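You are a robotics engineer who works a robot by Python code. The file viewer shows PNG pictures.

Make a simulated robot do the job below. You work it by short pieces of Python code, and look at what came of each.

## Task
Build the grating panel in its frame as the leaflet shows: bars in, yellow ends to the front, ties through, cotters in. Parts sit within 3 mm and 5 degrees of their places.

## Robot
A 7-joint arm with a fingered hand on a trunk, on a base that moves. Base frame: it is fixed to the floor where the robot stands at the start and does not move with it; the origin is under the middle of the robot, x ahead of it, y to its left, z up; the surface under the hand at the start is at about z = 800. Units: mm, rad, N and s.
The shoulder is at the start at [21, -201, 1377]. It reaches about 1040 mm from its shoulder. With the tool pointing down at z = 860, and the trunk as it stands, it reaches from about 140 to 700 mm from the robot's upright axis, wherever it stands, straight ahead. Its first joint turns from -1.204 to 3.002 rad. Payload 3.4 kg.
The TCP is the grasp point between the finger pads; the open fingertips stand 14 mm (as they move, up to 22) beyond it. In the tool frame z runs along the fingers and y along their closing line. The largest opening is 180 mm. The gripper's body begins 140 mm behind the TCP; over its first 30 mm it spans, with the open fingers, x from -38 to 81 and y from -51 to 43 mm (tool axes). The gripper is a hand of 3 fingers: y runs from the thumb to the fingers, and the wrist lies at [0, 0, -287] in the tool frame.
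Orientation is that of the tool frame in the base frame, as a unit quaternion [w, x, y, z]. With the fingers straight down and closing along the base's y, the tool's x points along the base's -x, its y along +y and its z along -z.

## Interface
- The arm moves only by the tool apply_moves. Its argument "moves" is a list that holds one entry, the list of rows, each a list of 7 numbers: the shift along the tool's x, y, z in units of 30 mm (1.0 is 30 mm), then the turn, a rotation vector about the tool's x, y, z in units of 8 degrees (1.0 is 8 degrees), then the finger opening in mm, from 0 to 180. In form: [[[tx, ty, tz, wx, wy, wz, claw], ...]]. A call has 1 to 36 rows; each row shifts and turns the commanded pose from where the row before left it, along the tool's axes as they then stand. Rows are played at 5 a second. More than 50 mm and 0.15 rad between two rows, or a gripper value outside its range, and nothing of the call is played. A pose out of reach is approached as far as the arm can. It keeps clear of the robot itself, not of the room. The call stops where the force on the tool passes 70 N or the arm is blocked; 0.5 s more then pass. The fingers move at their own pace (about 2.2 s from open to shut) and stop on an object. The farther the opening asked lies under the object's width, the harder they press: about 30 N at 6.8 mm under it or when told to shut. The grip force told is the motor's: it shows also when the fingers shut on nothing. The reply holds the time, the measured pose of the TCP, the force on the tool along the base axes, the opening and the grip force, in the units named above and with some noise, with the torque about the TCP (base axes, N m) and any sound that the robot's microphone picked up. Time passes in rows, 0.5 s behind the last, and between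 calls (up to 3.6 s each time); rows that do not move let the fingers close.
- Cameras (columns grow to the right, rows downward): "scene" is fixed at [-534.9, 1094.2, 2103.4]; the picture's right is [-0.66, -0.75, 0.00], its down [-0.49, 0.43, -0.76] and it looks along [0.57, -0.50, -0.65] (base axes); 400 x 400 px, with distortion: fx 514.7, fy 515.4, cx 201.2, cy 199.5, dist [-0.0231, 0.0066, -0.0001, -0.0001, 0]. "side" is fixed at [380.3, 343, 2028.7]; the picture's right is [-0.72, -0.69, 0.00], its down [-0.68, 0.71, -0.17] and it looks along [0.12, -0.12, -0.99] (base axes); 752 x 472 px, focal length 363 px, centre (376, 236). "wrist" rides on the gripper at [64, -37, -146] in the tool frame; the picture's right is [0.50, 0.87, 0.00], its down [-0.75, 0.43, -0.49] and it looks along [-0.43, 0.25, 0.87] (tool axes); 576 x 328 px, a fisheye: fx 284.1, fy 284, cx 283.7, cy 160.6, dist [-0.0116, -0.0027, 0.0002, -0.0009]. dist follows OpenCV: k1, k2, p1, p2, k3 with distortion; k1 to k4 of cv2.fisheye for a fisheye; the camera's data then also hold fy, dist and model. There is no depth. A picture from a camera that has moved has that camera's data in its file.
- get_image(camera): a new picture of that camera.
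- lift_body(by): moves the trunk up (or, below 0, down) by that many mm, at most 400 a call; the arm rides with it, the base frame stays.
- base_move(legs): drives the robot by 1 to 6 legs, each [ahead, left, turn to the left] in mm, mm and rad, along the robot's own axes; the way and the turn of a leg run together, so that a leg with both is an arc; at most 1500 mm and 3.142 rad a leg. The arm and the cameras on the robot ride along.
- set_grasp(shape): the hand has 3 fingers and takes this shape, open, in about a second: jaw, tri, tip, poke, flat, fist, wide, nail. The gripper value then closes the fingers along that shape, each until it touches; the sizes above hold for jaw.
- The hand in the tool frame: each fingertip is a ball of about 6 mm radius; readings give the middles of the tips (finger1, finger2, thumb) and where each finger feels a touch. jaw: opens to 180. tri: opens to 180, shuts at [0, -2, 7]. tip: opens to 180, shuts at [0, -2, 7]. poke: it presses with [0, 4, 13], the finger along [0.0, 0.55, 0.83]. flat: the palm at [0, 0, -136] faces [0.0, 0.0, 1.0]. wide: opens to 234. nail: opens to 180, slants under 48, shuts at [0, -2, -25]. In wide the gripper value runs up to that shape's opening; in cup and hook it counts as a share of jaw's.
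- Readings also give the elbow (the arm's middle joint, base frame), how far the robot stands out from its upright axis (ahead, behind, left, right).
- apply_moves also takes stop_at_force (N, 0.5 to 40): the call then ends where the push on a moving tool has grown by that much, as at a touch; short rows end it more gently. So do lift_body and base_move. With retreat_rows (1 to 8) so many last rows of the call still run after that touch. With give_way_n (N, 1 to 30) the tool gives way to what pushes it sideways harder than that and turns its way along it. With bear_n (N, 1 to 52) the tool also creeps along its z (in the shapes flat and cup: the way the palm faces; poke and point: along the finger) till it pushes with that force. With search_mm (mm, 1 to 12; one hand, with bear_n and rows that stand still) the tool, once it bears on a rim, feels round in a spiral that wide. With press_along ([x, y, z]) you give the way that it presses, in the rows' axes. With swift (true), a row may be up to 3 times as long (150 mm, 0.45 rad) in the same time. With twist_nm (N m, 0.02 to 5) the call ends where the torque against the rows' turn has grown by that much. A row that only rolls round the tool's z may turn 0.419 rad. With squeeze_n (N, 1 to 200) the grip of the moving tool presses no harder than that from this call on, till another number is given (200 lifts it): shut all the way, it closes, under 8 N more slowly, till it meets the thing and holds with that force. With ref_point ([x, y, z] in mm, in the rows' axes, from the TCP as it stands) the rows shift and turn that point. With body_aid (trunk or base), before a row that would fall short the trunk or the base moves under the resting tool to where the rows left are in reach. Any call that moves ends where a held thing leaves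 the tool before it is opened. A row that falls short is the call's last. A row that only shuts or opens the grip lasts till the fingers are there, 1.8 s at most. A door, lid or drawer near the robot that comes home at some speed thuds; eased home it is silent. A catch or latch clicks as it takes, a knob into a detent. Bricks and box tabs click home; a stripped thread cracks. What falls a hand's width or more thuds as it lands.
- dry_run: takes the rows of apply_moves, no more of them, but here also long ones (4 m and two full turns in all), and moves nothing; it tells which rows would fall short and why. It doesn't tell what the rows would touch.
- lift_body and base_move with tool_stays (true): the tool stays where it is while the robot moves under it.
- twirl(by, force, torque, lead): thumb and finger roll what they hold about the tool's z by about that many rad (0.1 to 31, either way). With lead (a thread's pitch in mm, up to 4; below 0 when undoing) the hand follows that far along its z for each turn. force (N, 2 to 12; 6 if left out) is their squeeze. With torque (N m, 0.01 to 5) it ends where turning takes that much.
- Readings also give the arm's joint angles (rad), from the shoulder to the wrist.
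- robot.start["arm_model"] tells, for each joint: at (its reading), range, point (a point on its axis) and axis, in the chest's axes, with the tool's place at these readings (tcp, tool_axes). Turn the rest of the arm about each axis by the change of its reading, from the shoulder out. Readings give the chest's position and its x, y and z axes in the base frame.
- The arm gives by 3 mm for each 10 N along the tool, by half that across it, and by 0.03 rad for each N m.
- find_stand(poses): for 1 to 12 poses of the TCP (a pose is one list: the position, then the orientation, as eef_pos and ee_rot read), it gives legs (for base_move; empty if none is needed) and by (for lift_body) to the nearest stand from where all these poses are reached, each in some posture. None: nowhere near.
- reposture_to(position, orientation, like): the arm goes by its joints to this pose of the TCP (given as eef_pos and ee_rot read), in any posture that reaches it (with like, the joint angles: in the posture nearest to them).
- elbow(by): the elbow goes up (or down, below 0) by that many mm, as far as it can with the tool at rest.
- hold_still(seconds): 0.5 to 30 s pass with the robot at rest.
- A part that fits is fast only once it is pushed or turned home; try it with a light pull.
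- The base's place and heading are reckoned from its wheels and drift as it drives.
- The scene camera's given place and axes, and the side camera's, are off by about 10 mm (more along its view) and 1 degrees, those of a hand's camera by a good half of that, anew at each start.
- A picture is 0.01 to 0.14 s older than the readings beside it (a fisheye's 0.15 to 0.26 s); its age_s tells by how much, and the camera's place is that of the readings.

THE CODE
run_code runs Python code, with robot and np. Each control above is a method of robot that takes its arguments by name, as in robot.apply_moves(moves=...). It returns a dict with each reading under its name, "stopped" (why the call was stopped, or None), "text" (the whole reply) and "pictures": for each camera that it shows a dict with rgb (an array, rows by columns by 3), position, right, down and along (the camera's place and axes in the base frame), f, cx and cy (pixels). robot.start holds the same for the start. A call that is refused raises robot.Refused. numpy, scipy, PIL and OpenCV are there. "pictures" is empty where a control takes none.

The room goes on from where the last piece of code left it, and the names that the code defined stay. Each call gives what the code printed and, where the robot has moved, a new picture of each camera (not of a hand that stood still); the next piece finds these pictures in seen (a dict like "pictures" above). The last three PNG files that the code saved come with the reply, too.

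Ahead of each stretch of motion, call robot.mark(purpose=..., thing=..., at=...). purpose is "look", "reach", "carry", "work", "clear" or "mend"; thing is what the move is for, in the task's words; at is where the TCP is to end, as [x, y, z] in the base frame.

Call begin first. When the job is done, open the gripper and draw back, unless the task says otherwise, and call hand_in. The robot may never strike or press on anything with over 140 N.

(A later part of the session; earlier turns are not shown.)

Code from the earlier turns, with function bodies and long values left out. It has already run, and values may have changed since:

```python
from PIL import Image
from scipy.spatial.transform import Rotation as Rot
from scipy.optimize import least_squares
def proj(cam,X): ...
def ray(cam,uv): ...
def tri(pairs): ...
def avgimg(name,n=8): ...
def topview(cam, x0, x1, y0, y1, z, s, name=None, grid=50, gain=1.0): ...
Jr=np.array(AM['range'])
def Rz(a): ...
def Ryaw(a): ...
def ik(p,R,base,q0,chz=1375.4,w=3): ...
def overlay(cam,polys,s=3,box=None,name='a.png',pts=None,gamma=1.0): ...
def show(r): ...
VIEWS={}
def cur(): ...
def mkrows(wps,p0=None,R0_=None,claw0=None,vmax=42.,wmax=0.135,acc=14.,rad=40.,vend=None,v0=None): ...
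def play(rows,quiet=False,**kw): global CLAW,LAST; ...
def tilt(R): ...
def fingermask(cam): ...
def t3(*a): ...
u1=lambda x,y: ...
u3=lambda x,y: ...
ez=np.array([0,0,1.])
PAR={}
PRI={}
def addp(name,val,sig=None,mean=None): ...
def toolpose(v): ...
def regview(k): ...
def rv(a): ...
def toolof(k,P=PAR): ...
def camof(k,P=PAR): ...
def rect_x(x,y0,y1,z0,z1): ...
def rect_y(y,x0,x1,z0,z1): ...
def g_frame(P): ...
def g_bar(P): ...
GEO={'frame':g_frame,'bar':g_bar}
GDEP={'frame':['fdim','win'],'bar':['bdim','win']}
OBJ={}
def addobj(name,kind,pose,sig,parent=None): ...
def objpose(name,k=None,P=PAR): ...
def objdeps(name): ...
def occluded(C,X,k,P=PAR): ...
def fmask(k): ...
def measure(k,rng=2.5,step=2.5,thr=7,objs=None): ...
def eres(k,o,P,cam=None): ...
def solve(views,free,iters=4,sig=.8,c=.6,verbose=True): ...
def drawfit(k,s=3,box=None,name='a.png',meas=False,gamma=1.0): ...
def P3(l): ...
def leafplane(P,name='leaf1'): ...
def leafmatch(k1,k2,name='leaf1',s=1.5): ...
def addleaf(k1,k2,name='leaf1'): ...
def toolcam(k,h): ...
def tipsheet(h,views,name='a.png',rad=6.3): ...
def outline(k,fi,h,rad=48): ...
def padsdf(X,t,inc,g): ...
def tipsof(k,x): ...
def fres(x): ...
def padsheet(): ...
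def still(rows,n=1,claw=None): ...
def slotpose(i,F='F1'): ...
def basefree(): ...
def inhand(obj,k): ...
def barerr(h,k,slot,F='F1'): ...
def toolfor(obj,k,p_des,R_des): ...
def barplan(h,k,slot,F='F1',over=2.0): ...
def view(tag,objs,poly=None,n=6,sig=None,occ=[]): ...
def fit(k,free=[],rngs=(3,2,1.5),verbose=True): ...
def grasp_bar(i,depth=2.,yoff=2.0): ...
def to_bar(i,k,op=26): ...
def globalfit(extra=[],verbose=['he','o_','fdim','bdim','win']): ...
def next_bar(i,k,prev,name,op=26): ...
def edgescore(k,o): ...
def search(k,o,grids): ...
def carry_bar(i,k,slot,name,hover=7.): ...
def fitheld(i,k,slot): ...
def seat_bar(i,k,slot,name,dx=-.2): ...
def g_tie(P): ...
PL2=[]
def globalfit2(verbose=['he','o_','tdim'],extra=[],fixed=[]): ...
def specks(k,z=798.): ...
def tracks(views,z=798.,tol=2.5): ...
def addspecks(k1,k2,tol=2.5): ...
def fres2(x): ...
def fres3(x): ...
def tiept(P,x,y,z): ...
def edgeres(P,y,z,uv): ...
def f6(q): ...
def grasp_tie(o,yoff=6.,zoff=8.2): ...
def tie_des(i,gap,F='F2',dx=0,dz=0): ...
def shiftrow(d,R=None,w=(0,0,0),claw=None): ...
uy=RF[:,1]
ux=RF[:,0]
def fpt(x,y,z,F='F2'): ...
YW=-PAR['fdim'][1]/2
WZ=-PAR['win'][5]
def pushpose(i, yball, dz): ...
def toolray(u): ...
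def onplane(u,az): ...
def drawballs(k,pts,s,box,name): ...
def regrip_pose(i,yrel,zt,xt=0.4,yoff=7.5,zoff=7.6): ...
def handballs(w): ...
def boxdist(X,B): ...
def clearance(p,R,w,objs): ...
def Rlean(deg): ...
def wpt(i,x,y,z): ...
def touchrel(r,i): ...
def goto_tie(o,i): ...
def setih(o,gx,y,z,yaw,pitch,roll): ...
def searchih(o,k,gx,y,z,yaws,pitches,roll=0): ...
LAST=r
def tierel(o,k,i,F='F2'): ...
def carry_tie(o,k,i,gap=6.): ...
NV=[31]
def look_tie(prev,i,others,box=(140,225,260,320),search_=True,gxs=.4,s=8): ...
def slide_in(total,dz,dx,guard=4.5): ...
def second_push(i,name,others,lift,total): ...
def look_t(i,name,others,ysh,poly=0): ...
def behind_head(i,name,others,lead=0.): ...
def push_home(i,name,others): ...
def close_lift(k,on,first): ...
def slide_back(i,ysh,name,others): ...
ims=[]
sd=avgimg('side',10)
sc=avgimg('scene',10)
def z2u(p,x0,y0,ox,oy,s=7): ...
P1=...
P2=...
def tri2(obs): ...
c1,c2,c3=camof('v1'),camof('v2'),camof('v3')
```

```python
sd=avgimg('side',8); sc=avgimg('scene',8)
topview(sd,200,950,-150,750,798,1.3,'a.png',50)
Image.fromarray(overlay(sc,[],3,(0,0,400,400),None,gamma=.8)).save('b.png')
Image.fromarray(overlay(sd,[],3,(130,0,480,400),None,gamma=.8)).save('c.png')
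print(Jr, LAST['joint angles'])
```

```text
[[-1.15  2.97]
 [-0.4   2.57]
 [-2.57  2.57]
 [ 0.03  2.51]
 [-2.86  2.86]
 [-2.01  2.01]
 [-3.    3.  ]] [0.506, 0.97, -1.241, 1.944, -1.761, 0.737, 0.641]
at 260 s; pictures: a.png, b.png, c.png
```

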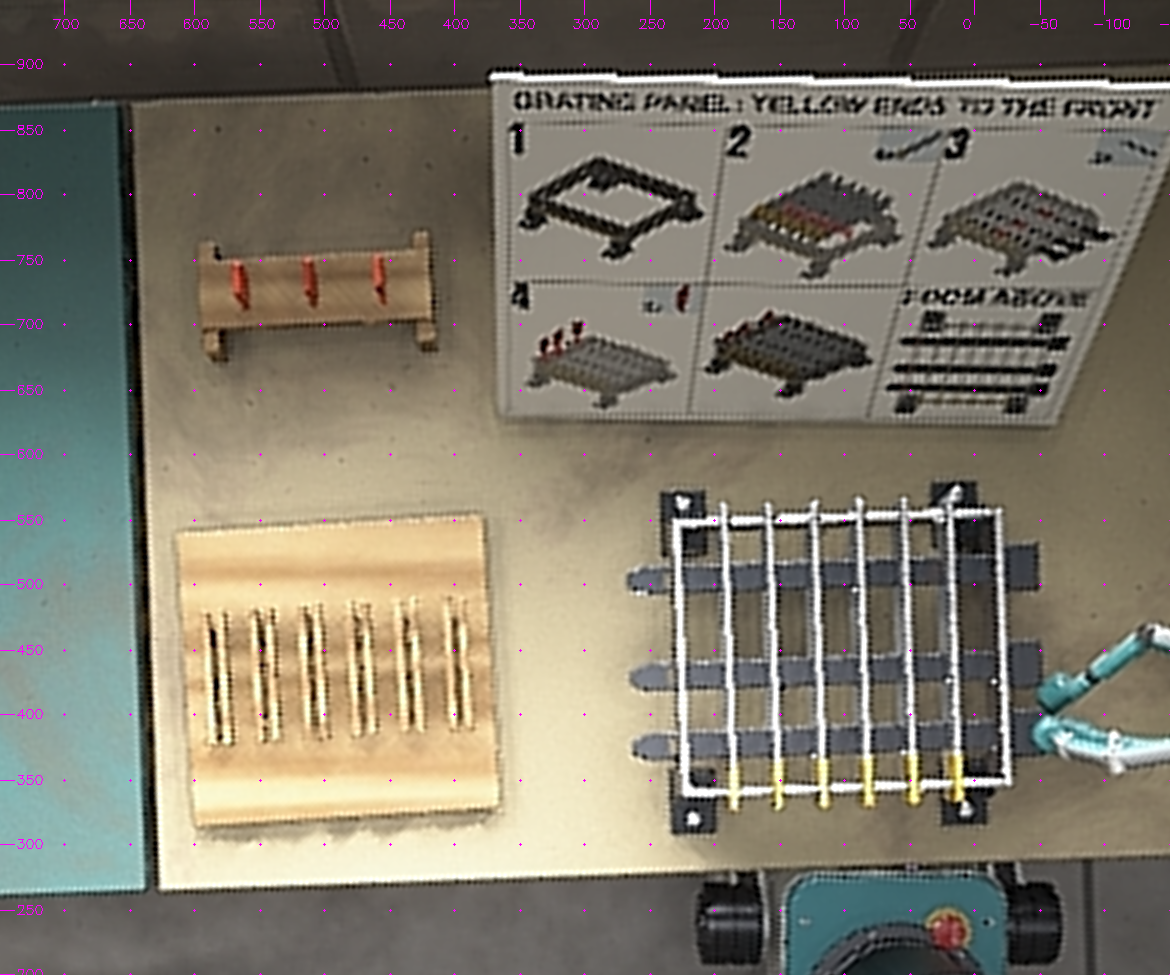

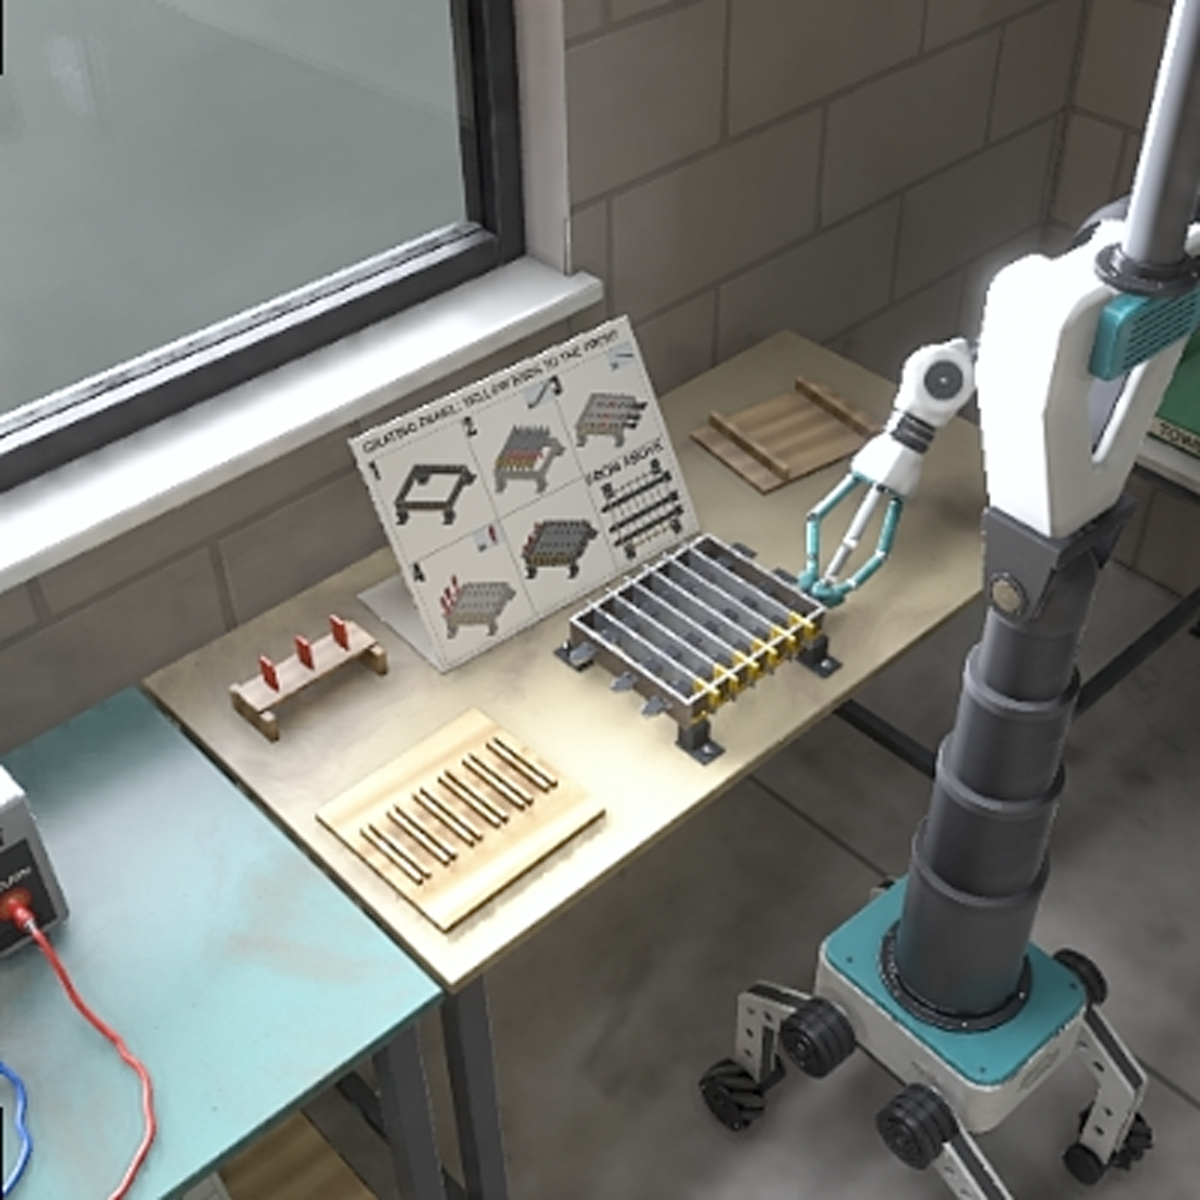

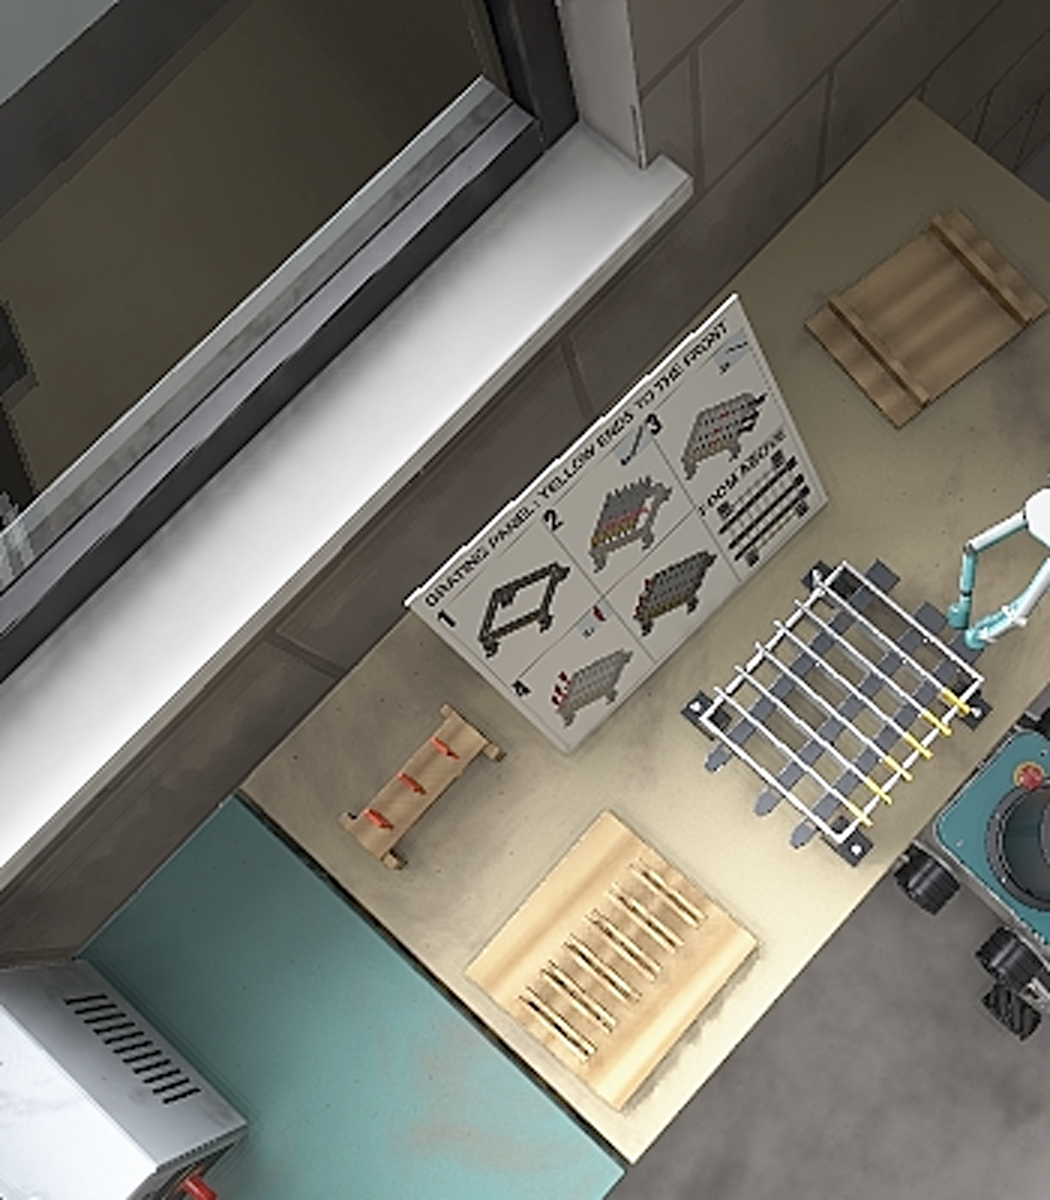

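```python
print(tri([(sc,(349/3,437/3)),(sd,(130+405/3,600/3))]), tri([(sc,(601/3,282/3)),(sd,(130+690/3,180/3))]), tri([(sc,(443/3,672/3)),(sd,(130+570/3,753/3))]))
targets=[(708,455,870),(704,556,870),(704,556,915),(375,242,886),(375,242,925),(495,245,886)]
q0=np.array([0.85,0.6,-1.25,1.7,-2.1,1.55,1.0])
def evalstand(b,yaw,chz=1376):
    out=[]
    for t in targets:
        qs=q0.copy(); qs[6]=1.0-np.radians(yaw-np.degrees(b[2])-91)*(-1)
        best=None
        for s7 in (-2,-.5,1,2.3):
            qs[6]=s7; q,e,el=ik(t,Ryaw(yaw),b,qs,chz)
            if best is None or e<best[1]-.05: best=(q,e,el)
        out.append(best)
    return out
for b in [(90,240,.8),(90,200,.8),(60,260,.7),(90,280,.5),(100,260,.6),(90,160,1.0),(60,220,1.0)]:
    for yaw in (182,2):
        o=evalstand(b,yaw); Q=np.array([a[0] for a in o])
        print(b,yaw,'err',np.round([a[1] for a in o],1),'min',Q.min(0).round(2),'max',Q.max(0).round(2))
```

```text
(array([ 765.19,  355.95, 1087.72]), [array([-2.8, -0.6]), array([ 3.7, -0.1])]) (array([ 890.49, -135.6 , 1050.44]), [array([-2.8,  0.2]), array([ 3.8, -0.6])]) (array([616.09, 354.97, 820.6 ]), [array([-2.6, -0.2]), array([ 2.7, -0.3])])
(90, 240, 0.8) 182 err [0.  0.  0.  0.  7.2 0. ] min [-0.28  0.47 -2.32  0.99 -2.61  1.19  1.04] max [ 1.64  1.03  0.2   2.5  -2.17  1.98  2.55]
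(90, 240, 0.8) 2 err [0. 0. 0. 0. 0. 0.] min [ 0.57  0.46 -1.22  0.78 -2.16  1.24 -2.06] max [ 1.1   1.34 -1.03  2.45 -1.94  1.55 -1.1 ]
(90, 200, 0.8) 182 err [0. 0. 0. 0. 0. 0.] min [-0.23  0.37 -0.9   0.82 -2.69  1.47  1.16] max [ 1.05  1.16 -0.23  2.5  -2.18  2.    1.78]
(90, 200, 0.8) 2 err [0. 0. 0. 0. 0. 0.] min [ 0.58  0.33 -1.17  0.56 -2.15  1.34 -2.12] max [ 1.15  1.22 -1.04  2.38 -1.95  1.54 -1.08]
(60, 260, 0.7) 182 err [0. 0. 0. 0. 0. 0.] min [ 0.25  0.37 -1.01  0.82 -2.33  1.35  1.06] max [ 1.05  1.26 -0.84  2.48 -2.11  1.62  1.9 ]
(60, 260, 0.7) 2 err [0. 0. 0. 0. 0. 0.] min [ 0.63  0.31 -1.22  0.54 -2.1   1.3  -2.22] max [ 1.16  1.28 -1.05  2.37 -1.91  1.53 -1.28]
(90, 280, 0.5) 182 err [0. 0. 0. 0. 0. 0.] min [ 0.08  0.17 -0.96  0.8  -2.46  1.48  1.04] max [ 1.07  1.02 -0.56  2.49 -2.22  1.91  1.57]
(90, 280, 0.5) 2 err [0. 0. 0. 0. 0. 0.] min [ 0.64  0.1  -1.21  0.5  -2.14  1.44 -2.24] max [ 1.18  1.08 -1.09  2.37 -1.98  1.57 -1.36]
(100, 260, 0.6) 182 err [0. 0. 0. 0. 0. 0.] min [-0.12  0.26 -1.03  0.89 -2.57  1.51  1.11] max [ 1.03  1.08 -0.43  2.5  -2.21  1.89  1.95]
(100, 260, 0.6) 2 err [0. 0. 0. 0. 0. 0.] min [ 0.6   0.22 -1.21  0.63 -2.16  1.4  -2.14] max [ 1.15  1.14 -1.08  2.41 -1.98  1.56 -1.24]
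(90, 160, 1.0) 182 err [0. 0. 0. 0. 0. 0.] min [-0.3   0.48 -0.86  0.88 -2.69  1.47  1.21] max [ 1.    0.84  0.22  2.5  -2.17  2.    1.98]
(90, 160, 1.0) 2 err [0. 0. 0. 0. 0. 0.] min [ 0.56  0.52 -1.22  0.65 -2.14  1.21 -2.04] max [ 1.11  1.36 -1.    2.4  -1.92  1.52 -0.93]
(60, 220, 1.0) 182 err [ 0.   0.   0.   0.  10.4  0. ] min [-0.39  0.35 -2.35  1.   -2.65  1.19  0.93] max [ 1.66  1.31  0.5   2.5  -2.07  2.    2.46]
(60, 220, 1.0) 2 err [0. 0. 0. 0. 0. 0.] min [ 0.61  0.68 -1.35  0.79 -2.13  1.06 -2.06] max [ 1.05  1.54 -0.99  2.45 -1.85  1.52 -1.03]
at 260 s; pictures: none, as the robot has not moved
```

```python
p0,R0=cur(); ph=np.array([520.,-45,965]); Rh=Ryaw(182-34.4)
wps=[(p0-uy*26+ez*8,None,10,20),(np.array([440,-72,925.]),Rot.from_rotvec(ux*np.radians(18)).as_matrix()@Ryaw(118),20),(ph,Rh,28)]
rows,poses=mkrows(wps,p0+uy*3,R0,8,vmax=42,acc=14,rad=25)
print(len(rows),[min(clearance(p,R,rw[6],['t0','t1','t2','F2']).values()) for (p,R),rw in zip(poses,rows)])
d=robot.dry_run(moves=[rows]); print(d['text'])
if 'every row is in reach' in d['text']:
    robot.mark(purpose='clear',thing='tie',at=[float(a) for a in ph])
    r=play(still(rows,2))
    k='w%d'%NV[0]; NV[0]+=1
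    for t in ['t0','t1','t2']: PRI['o_'+t][1][:]=[.8,2,.2,.3,.05,.5]; PRI['o_'+t][0][2]=WZ-.6
    view(k,['F2']+PL2+['t0','t1','t2'],poly=30); fit(k,['o_t0','o_t1','o_t2'],rngs=(4,3,2,1.5))
    for t,i in (('t0',2),('t1',1),('t2',0)): tierel(t,k,i)
    drawfit(k,s=2,name='a.png',gamma=.7)
    Image.fromarray(overlay(camof(k),[],4,(200,60,480,328),None,gamma=.7)).save('b.png')
```

```text
13 [6.0, 20.5, 26.6, 34.4, 44.7, 55.2, 65.8, 72.2, 76.5, 79.0, 81.9, 84.3, 85.5]
every row is in reach
fingertips at the last pose, as now bent (base frame): [[524.0, -53.0, 958.0], [512.0, -45.0, 959.0], [525.0, -35.0, 958.0]]
clock: 263.3
eef_pos: [519.4, -44.1, 966.0]
ee_rot: [-0.002, 0.96, -0.28, 0.0]
force: [0.0, -0.2, -1.0]
mean force: [0.23, 0.09, -0.38]
torque: [-0.02, 0.03, 0.01]
gripper_width: 26.9
grip_force: 0.0
fingertips: [[16.4, 10.1, 6.7], [-16.8, 10.6, 6.5], [0.2, -19.7, 7.2]]
joint angles: [1.148, 0.517, -1.361, 1.805, -1.932, 1.644, 0.227]
joints allow a turn about the tool's z of: [2.967, -3.316]
robot x, y, heading: [88.8, -22.0, -0.003]
chest position: [96.2, -27.0, 1377.2]
n 794 median|r| 0.191
  pose_w53 [-0.99  1.23 -0.1   0.02  0.12 -0.41] +- [0.19 0.15 0.35 0.07 0.07 0.04]
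  o_t0 [  58.78 -118.    -18.35   90.21   -0.07    0.24] +- [0.62 1.11 0.2  0.19 0.05 0.5 ]
  o_t1 [ -12.6  -117.63  -18.31   90.18   -0.01   -0.44] +- [0.25 1.51 0.2  0.21 0.05 0.49]
  o_t2 [ -62.05 -117.15  -18.29   90.33    0.03   -1.  ] +- [0.34 2.   0.2  0.19 0.05 0.48]
tip rel window (x, y, z) [ -0.31 266.45  -0.27]  grip [  0.28 102.61  -0.48]  shoulder [ 0.66 -0.89 -0.61]  yaw,pitch,roll [ 0.21 -0.07  0.24]
tip rel window (x, y, z) [ -1.27 266.82  -0.53]  grip [ -0.76 102.98  -0.56]  shoulder [-0.44 -0.52 -0.57]  yaw,pitch,roll [ 0.18 -0.01 -0.44]
tip rel window (x, y, z) [ -1.31 267.31  -0.67]  grip [ -0.37 103.47  -0.6 ]  shoulder [ 0.23 -0.03 -0.55]  yaw,pitch,roll [ 0.33  0.03 -1.  ]
at 263 s; pictures: scene, wrist, side, a.png, b.png
```

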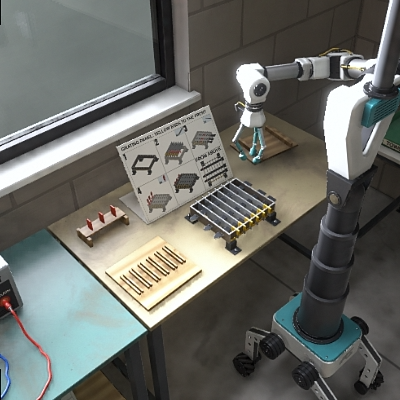

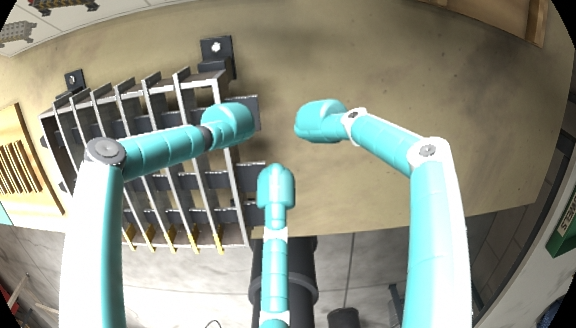

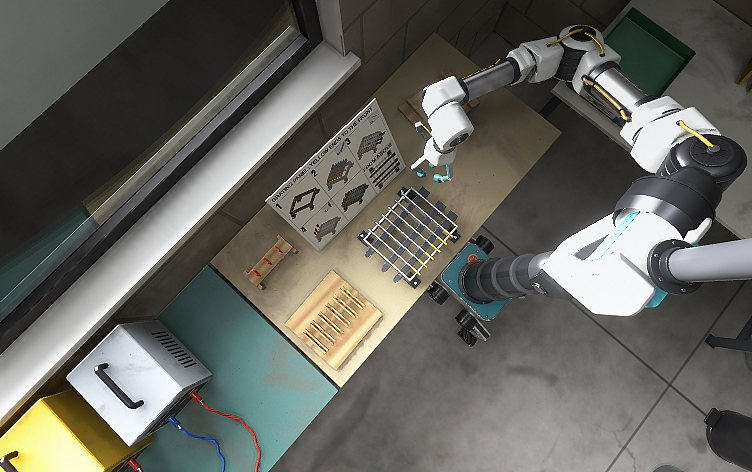

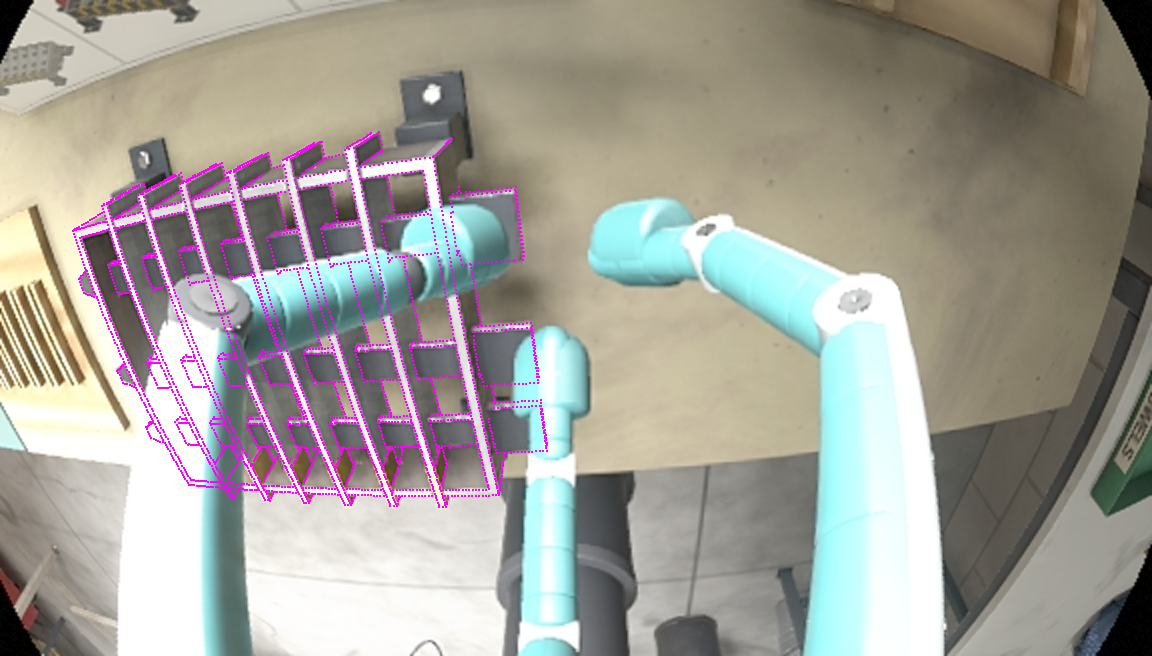

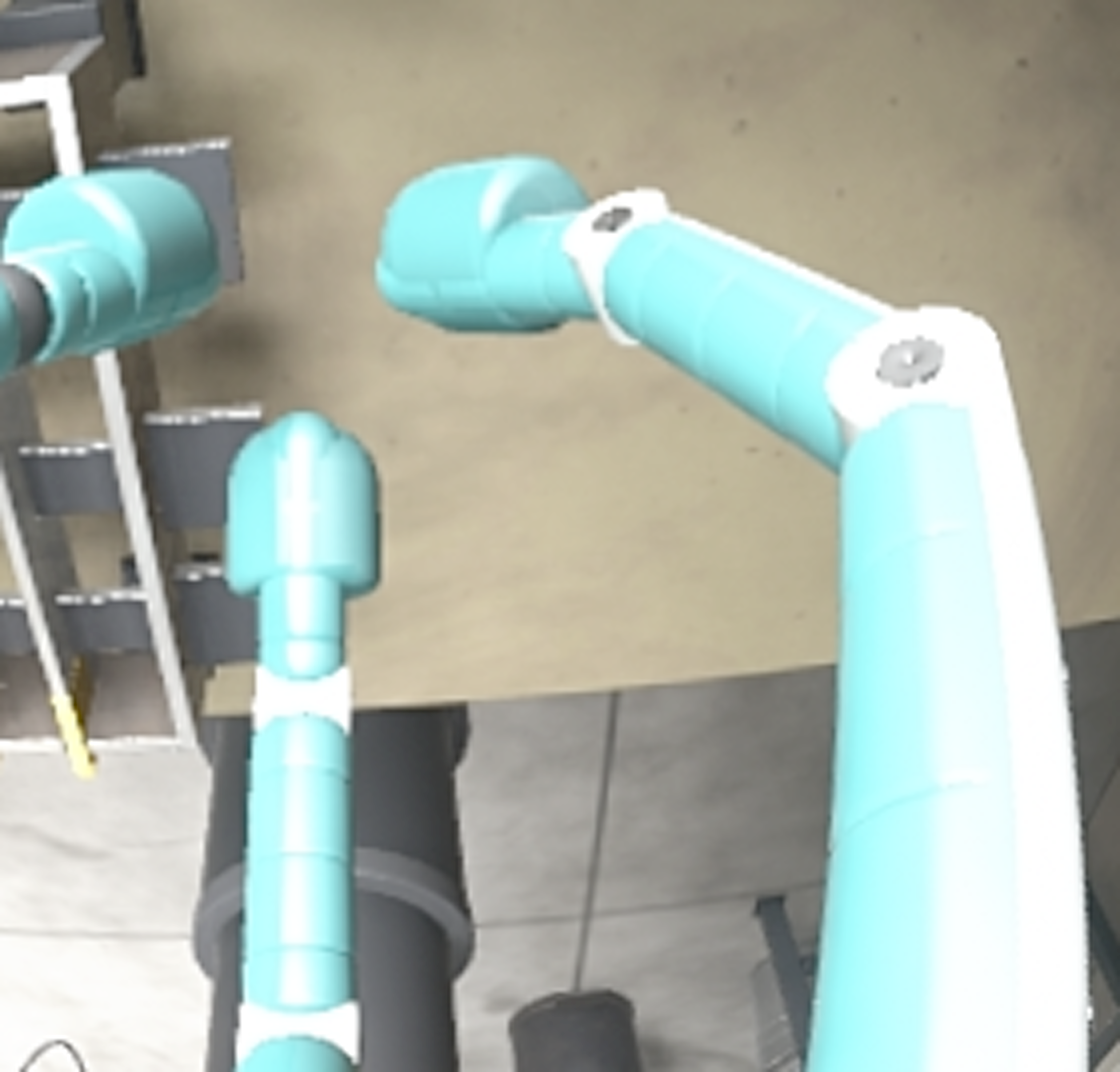

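```python
b0=np.array(LAST['robot x, y, heading']); bt=np.array([60,310,.6]); th=bt[2]-b0[2]
v=Rz(-np.degrees(b0[2]+th/2))[:2,:2]@(bt[:2]-b0[:2])/(np.sin(th/2)/(th/2)); print(v,th)
loc=Rz(-np.degrees(b0[2]))[:2,:2]@(cur()[0][:2]-b0[:2]); pe=bt[:2]+Rz(np.degrees(bt[2]))[:2,:2]@loc; print(pe)
robot.mark(purpose='reach',thing='cotter',at=[float(pe[0]),float(pe[1]),966.])
r=robot.base_move(legs=[[float(v[0]),float(v[1]),float(th)]]); LAST=r; show(r); print(tilt(cur()[1]))
```

```text
[ 71.18 330.78] 0.603
[427.19 536.  ]
clock: 266.2
eef_pos: [427.2, 536.5, 963.8]
ee_rot: [-0.002, 1.0, 0.018, -0.001]
force: [0.5, -0.3, -0.4]
torque: [-0.04, -0.02, -0.01]
gripper_width: 27.3
grip_force: 0.0
fingertips: [[16.4, 10.1, 6.7], [-16.8, 10.6, 6.5], [0.2, -19.7, 7.2]]
joint angles: [1.148, 0.515, -1.361, 1.805, -1.932, 1.644, 0.227]
robot x, y, heading: [62.8, 306.1, 0.601]
chest position: [70.0, 308.6, 1375.6]
[-177.94   -0.11   -0.23]
at 266 s; pictures: scene, wrist, side
```

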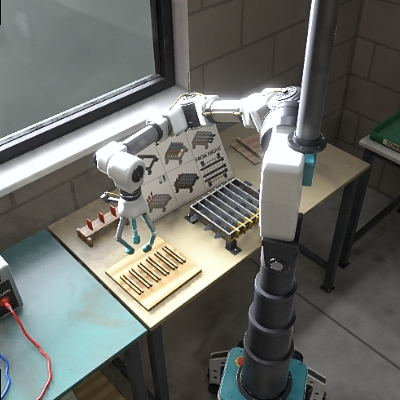

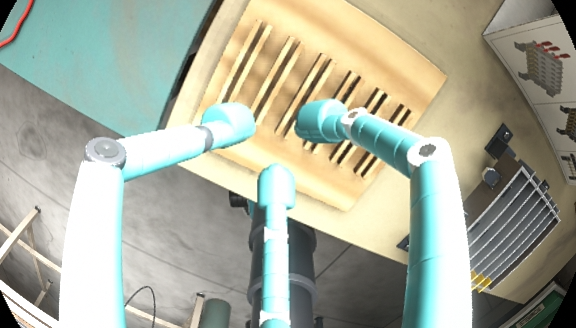

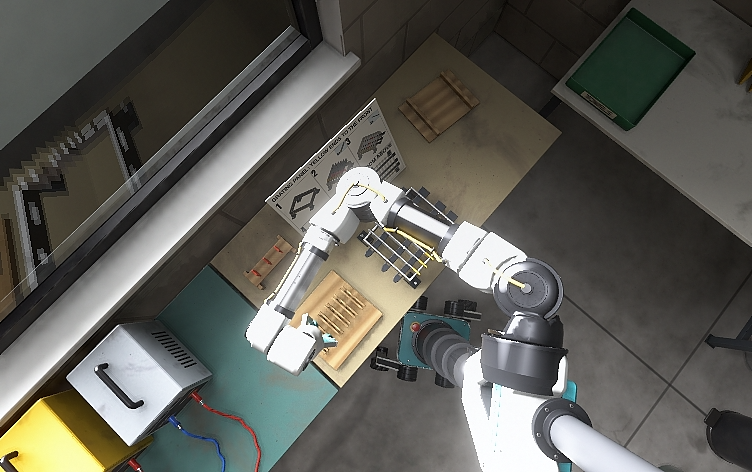

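```python
print(LAST['elbow'])
addobj('F3','frame',PAR['o_F2'].copy(),[6,6,.5,1.0,.05,.05])
PL3=[]
for b in PL2:
    addobj(b+'c','bar',PAR['o_'+b].copy(),PRI['o_'+b][1].copy(),'F3'); PL3.append(b+'c')
T3=[]
for t,i in (('t2',0),('t1',1),('t0',2)):
    addobj('u%d'%i,'tie',[PAR['win'][i]+.3,YW,WZ-.6,90.25,0,0],[.8,.6,.25,.3,.05,.5],'F3'); T3.append('u%d'%i)
W=view('x1',['F3']+PL3+T3,poly=30); W['stand']=3
search('x1','F3',{0:np.arange(-10,10.1,2),1:np.arange(-10,10.1,2)})
fit('x1',['o_F3'],rngs=(3,2,1.5))
drawfit('x1',s=5,box=(380,110,576,310),name='a.png',gamma=.7)
def g_cot(P):  # origin: middle of the shoulder; x along the width, z up
    w,t,h,tw,tl,pw,pl,pt=P['cdim']; E=[]
    for sy in(-1,1):
        y=sy*t/2; yp=sy*pt/2
        E+=[[[-w/2,y,h],[w/2,y,h]],[[-pw/2,yp,-tl],[pw/2,yp,-tl]]]
        for s in(-1,1):
            E+=[[[s*w/2,y,0],[s*w/2,y,h]],[[s*w/2,y,0],[s*tw/2,y,0]],[[s*tw/2,y,0],[s*tw/2,y,-tl+pl]],[[s*tw/2,y,-tl+pl],[s*pw/2,yp,-tl]]]
    for s in(-1,1): E+=[[[s*w/2,-t/2,h],[s*w/2,t/2,h]],[[s*w/2,-t/2,0],[s*w/2,t/2,0]],[[s*pw/2,-pt/2,-tl],[s*pw/2,pt/2,-tl]]]
    B=[[-w/2,w/2,-t/2,t/2,0,h],[-tw/2,tw/2,-t/2,t/2,-tl+pl,0],[-pw/2,pw/2,-pt/2,pt/2,-tl,-tl+pl]]
    return np.array(E),np.array(B)
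GEO['cot']=g_cot; GDEP['cot']=['cdim']; addp('cdim',[24,4,38,9,27,5,5,4],[3,.7,4,1.5,4,2,2,.8])
def g_plate(P):
    a,b,t=P['pdim']; a/=2; b/=2; E=[]
    for z in(0,-t):
        for s in(-1,1): E+=[[[s*a,-b+14,z],[s*a,b-14,z]]]
    for s in(-1,1): E+=[[[-a,s*b,0],[a,s*b,0]]]
    return np.array(E),np.array([[-a,a,-b,b,-t,0]])
GEO['plate']=g_plate; GDEP['plate']=['pdim']; addp('pdim',[48,174,5],[4,6,1.5])
```

```text
[552.6, 200.0, 1240.9]
search (np.float64(2124.0863974976887), array([440.19, 124.49, 873.41,   1.35,  -0.02,  -0.01])) median 1758.9337367301337
n 119 median|r| 0.154
  pose_x1 [ 0.02 -0.01  0.25 -0.07  0.01 -0.01] +- [0.7  0.7  0.64 0.12 0.14 0.15]
  o_F3 [438.95 122.88 873.28   1.95  -0.02  -0.01] +- [1.3  1.3  0.48 0.23 0.05 0.05]
at 266 s; pictures: a.png
```

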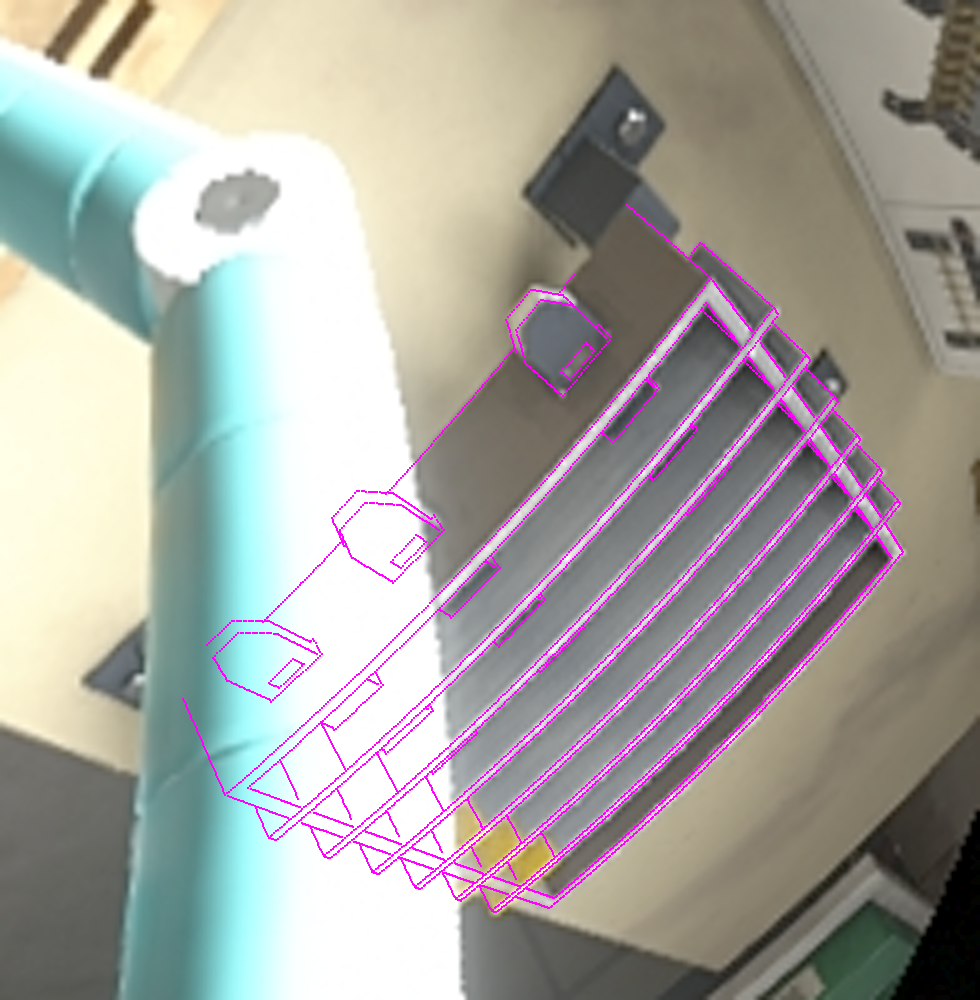

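```python
import copy
for n,(x,y) in zip('ABC',[(708,455),(706,505),(704,556)]): addobj('k'+n,'cot',[x,y,838,2.5,0,0],[10,6,6,3,1,1.5])
addobj('kP','plate',[706,505,838,2.5,0,0],[10,6,6,3,.1,.1])
# point fit first
def cpts(o):
    p,R=objpose(o); w,t,h=PAR['cdim'][:3]; return p,R,w,t,h
obs=[]
for n,a,b in zip('ABC',P1,P2):
    for j,(sx,top) in enumerate([(-1,0),(1,0),(1,1),(-1,1)]):
        obs.append(('v1',n,sx,top,z2u(a[j],332,238,0,0)))
        if b[j]: obs.append(('v2',n,sx,top,z2u(b[j],259,238,770,0)))
obs+=[('v3','A',-1,0,z2u((185,1072),179,238,0,630)),('v3','B',-1,0,z2u((425,1155),179,238,0,630))]
tips=[('v2','A',z2u((1003,280),259,238,770,0)),('v2','B',z2u((1167,328),259,238,770,0)),('v2','C',z2u((1322,370),259,238,770,0)),('v3','A',z2u((190,972),179,238,0,630)),('v3','B',z2u((415,1052),179,238,0,630))]
CM={kk:camof(kk) for kk in ['v1','v2','v3','v22']}
def model(x):
    c=np.array(x[:3]); R=Rz(x[3]); return {n:c+R[:,1]*x[4]*j for n,j in zip('ABC',(-1,0,1))},R
def res(x):
    C,R=model(x); w,h,tl=x[5:8]; out=[]
    for kk,n,sx,top,u in obs: out+=list(proj(CM[kk],(C[n]+R[:,0]*sx*w/2+ez*h*top)[None])[0]-u)
    for kk,n,u in tips: out+=list(proj(CM[kk],(C[n]-R[:,0]*2.5-ez*tl)[None])[0]-u)
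    return np.array(out)
s=least_squares(res,[706,505,838,2.5,50,24,38,27],loss='soft_l1'); print(s.x.round(1),np.abs(s.fun).mean(), np.sqrt(np.diag(np.linalg.inv(s.jac.T@s.jac))).round(1))
C,R=model(s.x)
for n in 'ABC': PAR['o_k'+n][:4]=np.r_[C[n],s.x[3]]; PRI['o_k'+n][0][:]=PAR['o_k'+n]
PAR['o_kP'][:4]=s.x[:4]; PRI['o_kP'][0][:]=PAR['o_kP']
PAR['cdim'][[0,2,4]]=s.x[5:8]; PRI['cdim'][0][:]=PAR['cdim']
ims=[]
for kk in ['v1','v2','v3','v22']:
    keep=VIEWS[kk]['objs']; VIEWS[kk]['objs']=['kA','kB','kC','kP']
    u=proj(CM[kk],np.array([[725,510,860.]]))[0]; x0=int(np.clip(u[0]-55,0,576-110)); y0=int(np.clip(u[1]-45,0,328-90))
    ims.append(drawfit(kk,s=7,box=(x0,y0,x0+110,y0+90),name=None,gamma=.8)); VIEWS[kk]['objs']=keep
Image.fromarray(np.vstack([np.hstack(ims[:2]),np.hstack(ims[2:])])).save('a.png')
```

```text
[706.1 502.  840.9   2.6  50.6  25.3  38.6  29.9] 0.42981382994938855 [1.6 1.4 1.4 0.8 0.8 1.2 1.  1.2]
at 266 s; pictures: a.png
```

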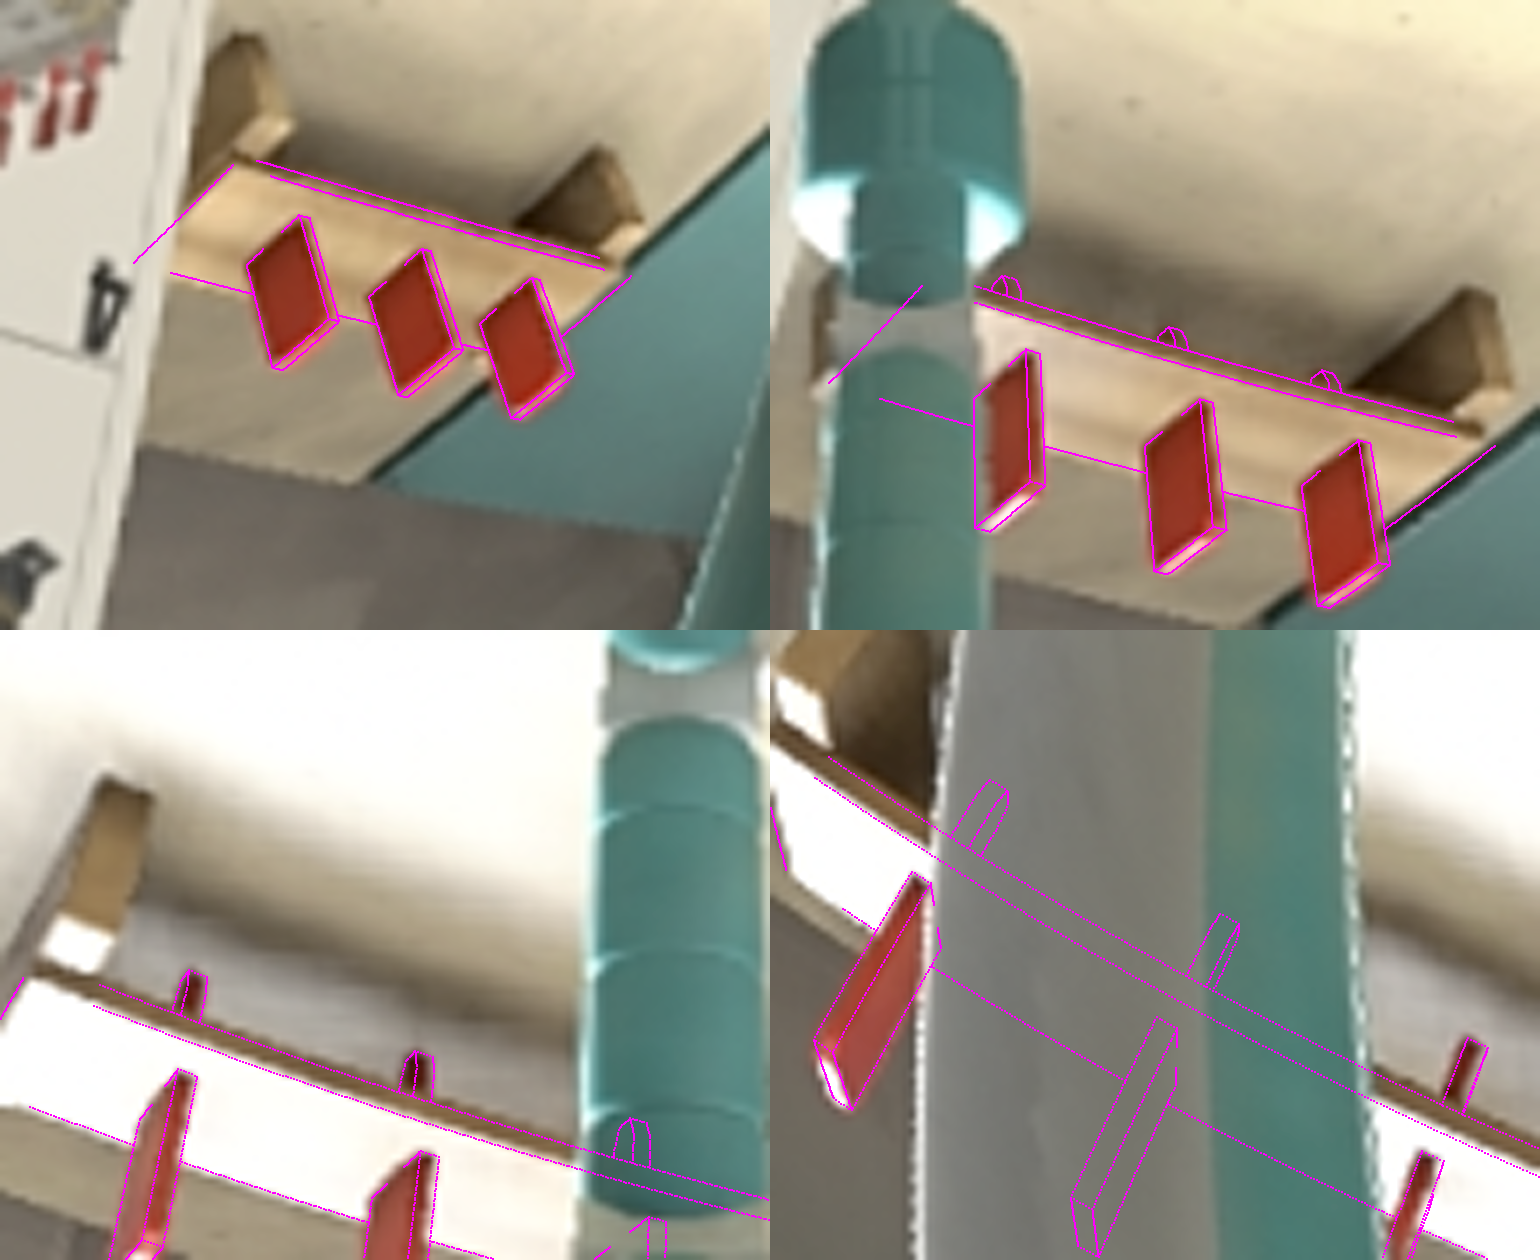

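```python
def cot_grasp(o,up=0.,yoff=2.5,depth=8.5):
    p,R=objpose(o); Rg=Ryaw(180+PAR['o_'+o][3]); return p+R[:,2]*(PAR['cdim'][2]-depth)+ez*(7+up)+Rg[:,1]*yoff,Rg
ph,Rg=cot_grasp('kC',up=32); p0,R0=cur()
rows,poses=mkrows([(ph+np.array([-70,-4,28]),Rg,28),(ph,Rg,28,22)],p0,R0,28,vmax=42,acc=14,rad=45)
d=robot.dry_run(moves=[rows+[shiftrow(-ez*34,Rg)]]); print(d['text'],len(rows))
if 'every row is in reach' in d['text']:
    robot.mark(purpose='reach',thing='cotter',at=[float(a) for a in ph])
    r=play(still(rows,2)); print(r['elbow'],ph)
    W=view('x2',['kA','kB','kC','kP'],poly=30); W['stand']=3
    drawfit('x2',s=2,name='a.png',gamma=.8)
    Image.fromarray(overlay(camof('x2'),[],5,(190,60,420,230),None,gamma=.8)).save('b.png')
```

```text
every row is in reach
fingertips at the last pose, as now bent (base frame): [[722.0, 540.0, 871.0], [688.0, 539.0, 871.0], [703.0, 570.0, 871.0]] 11
clock: 269.3
eef_pos: [704.0, 549.5, 912.2]
ee_rot: [0.0, 1.0, 0.024, 0.001]
force: [-0.3, 0.4, 0.4]
mean force: [0.28, -0.14, -0.06]
torque: [0.02, 0.02, 0.01]
gripper_width: 27.3
grip_force: 0.1
fingertips: [[16.4, 10.1, 6.7], [-16.8, 10.6, 6.5], [0.2, -19.7, 7.2]]
joint angles: [1.208, 0.459, -1.314, 0.93, -1.892, 1.442, -0.567]
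joints allow a turn about the tool's z of: [3.665, -2.443]
robot x, y, heading: [63.2, 305.7, 0.601]
chest position: [70.7, 307.5, 1376.9]
[554.7, 227.8, 1253.5] [703.94 550.01 909.95]
at 269 s; pictures: scene, wrist, side, a.png, b.png
```

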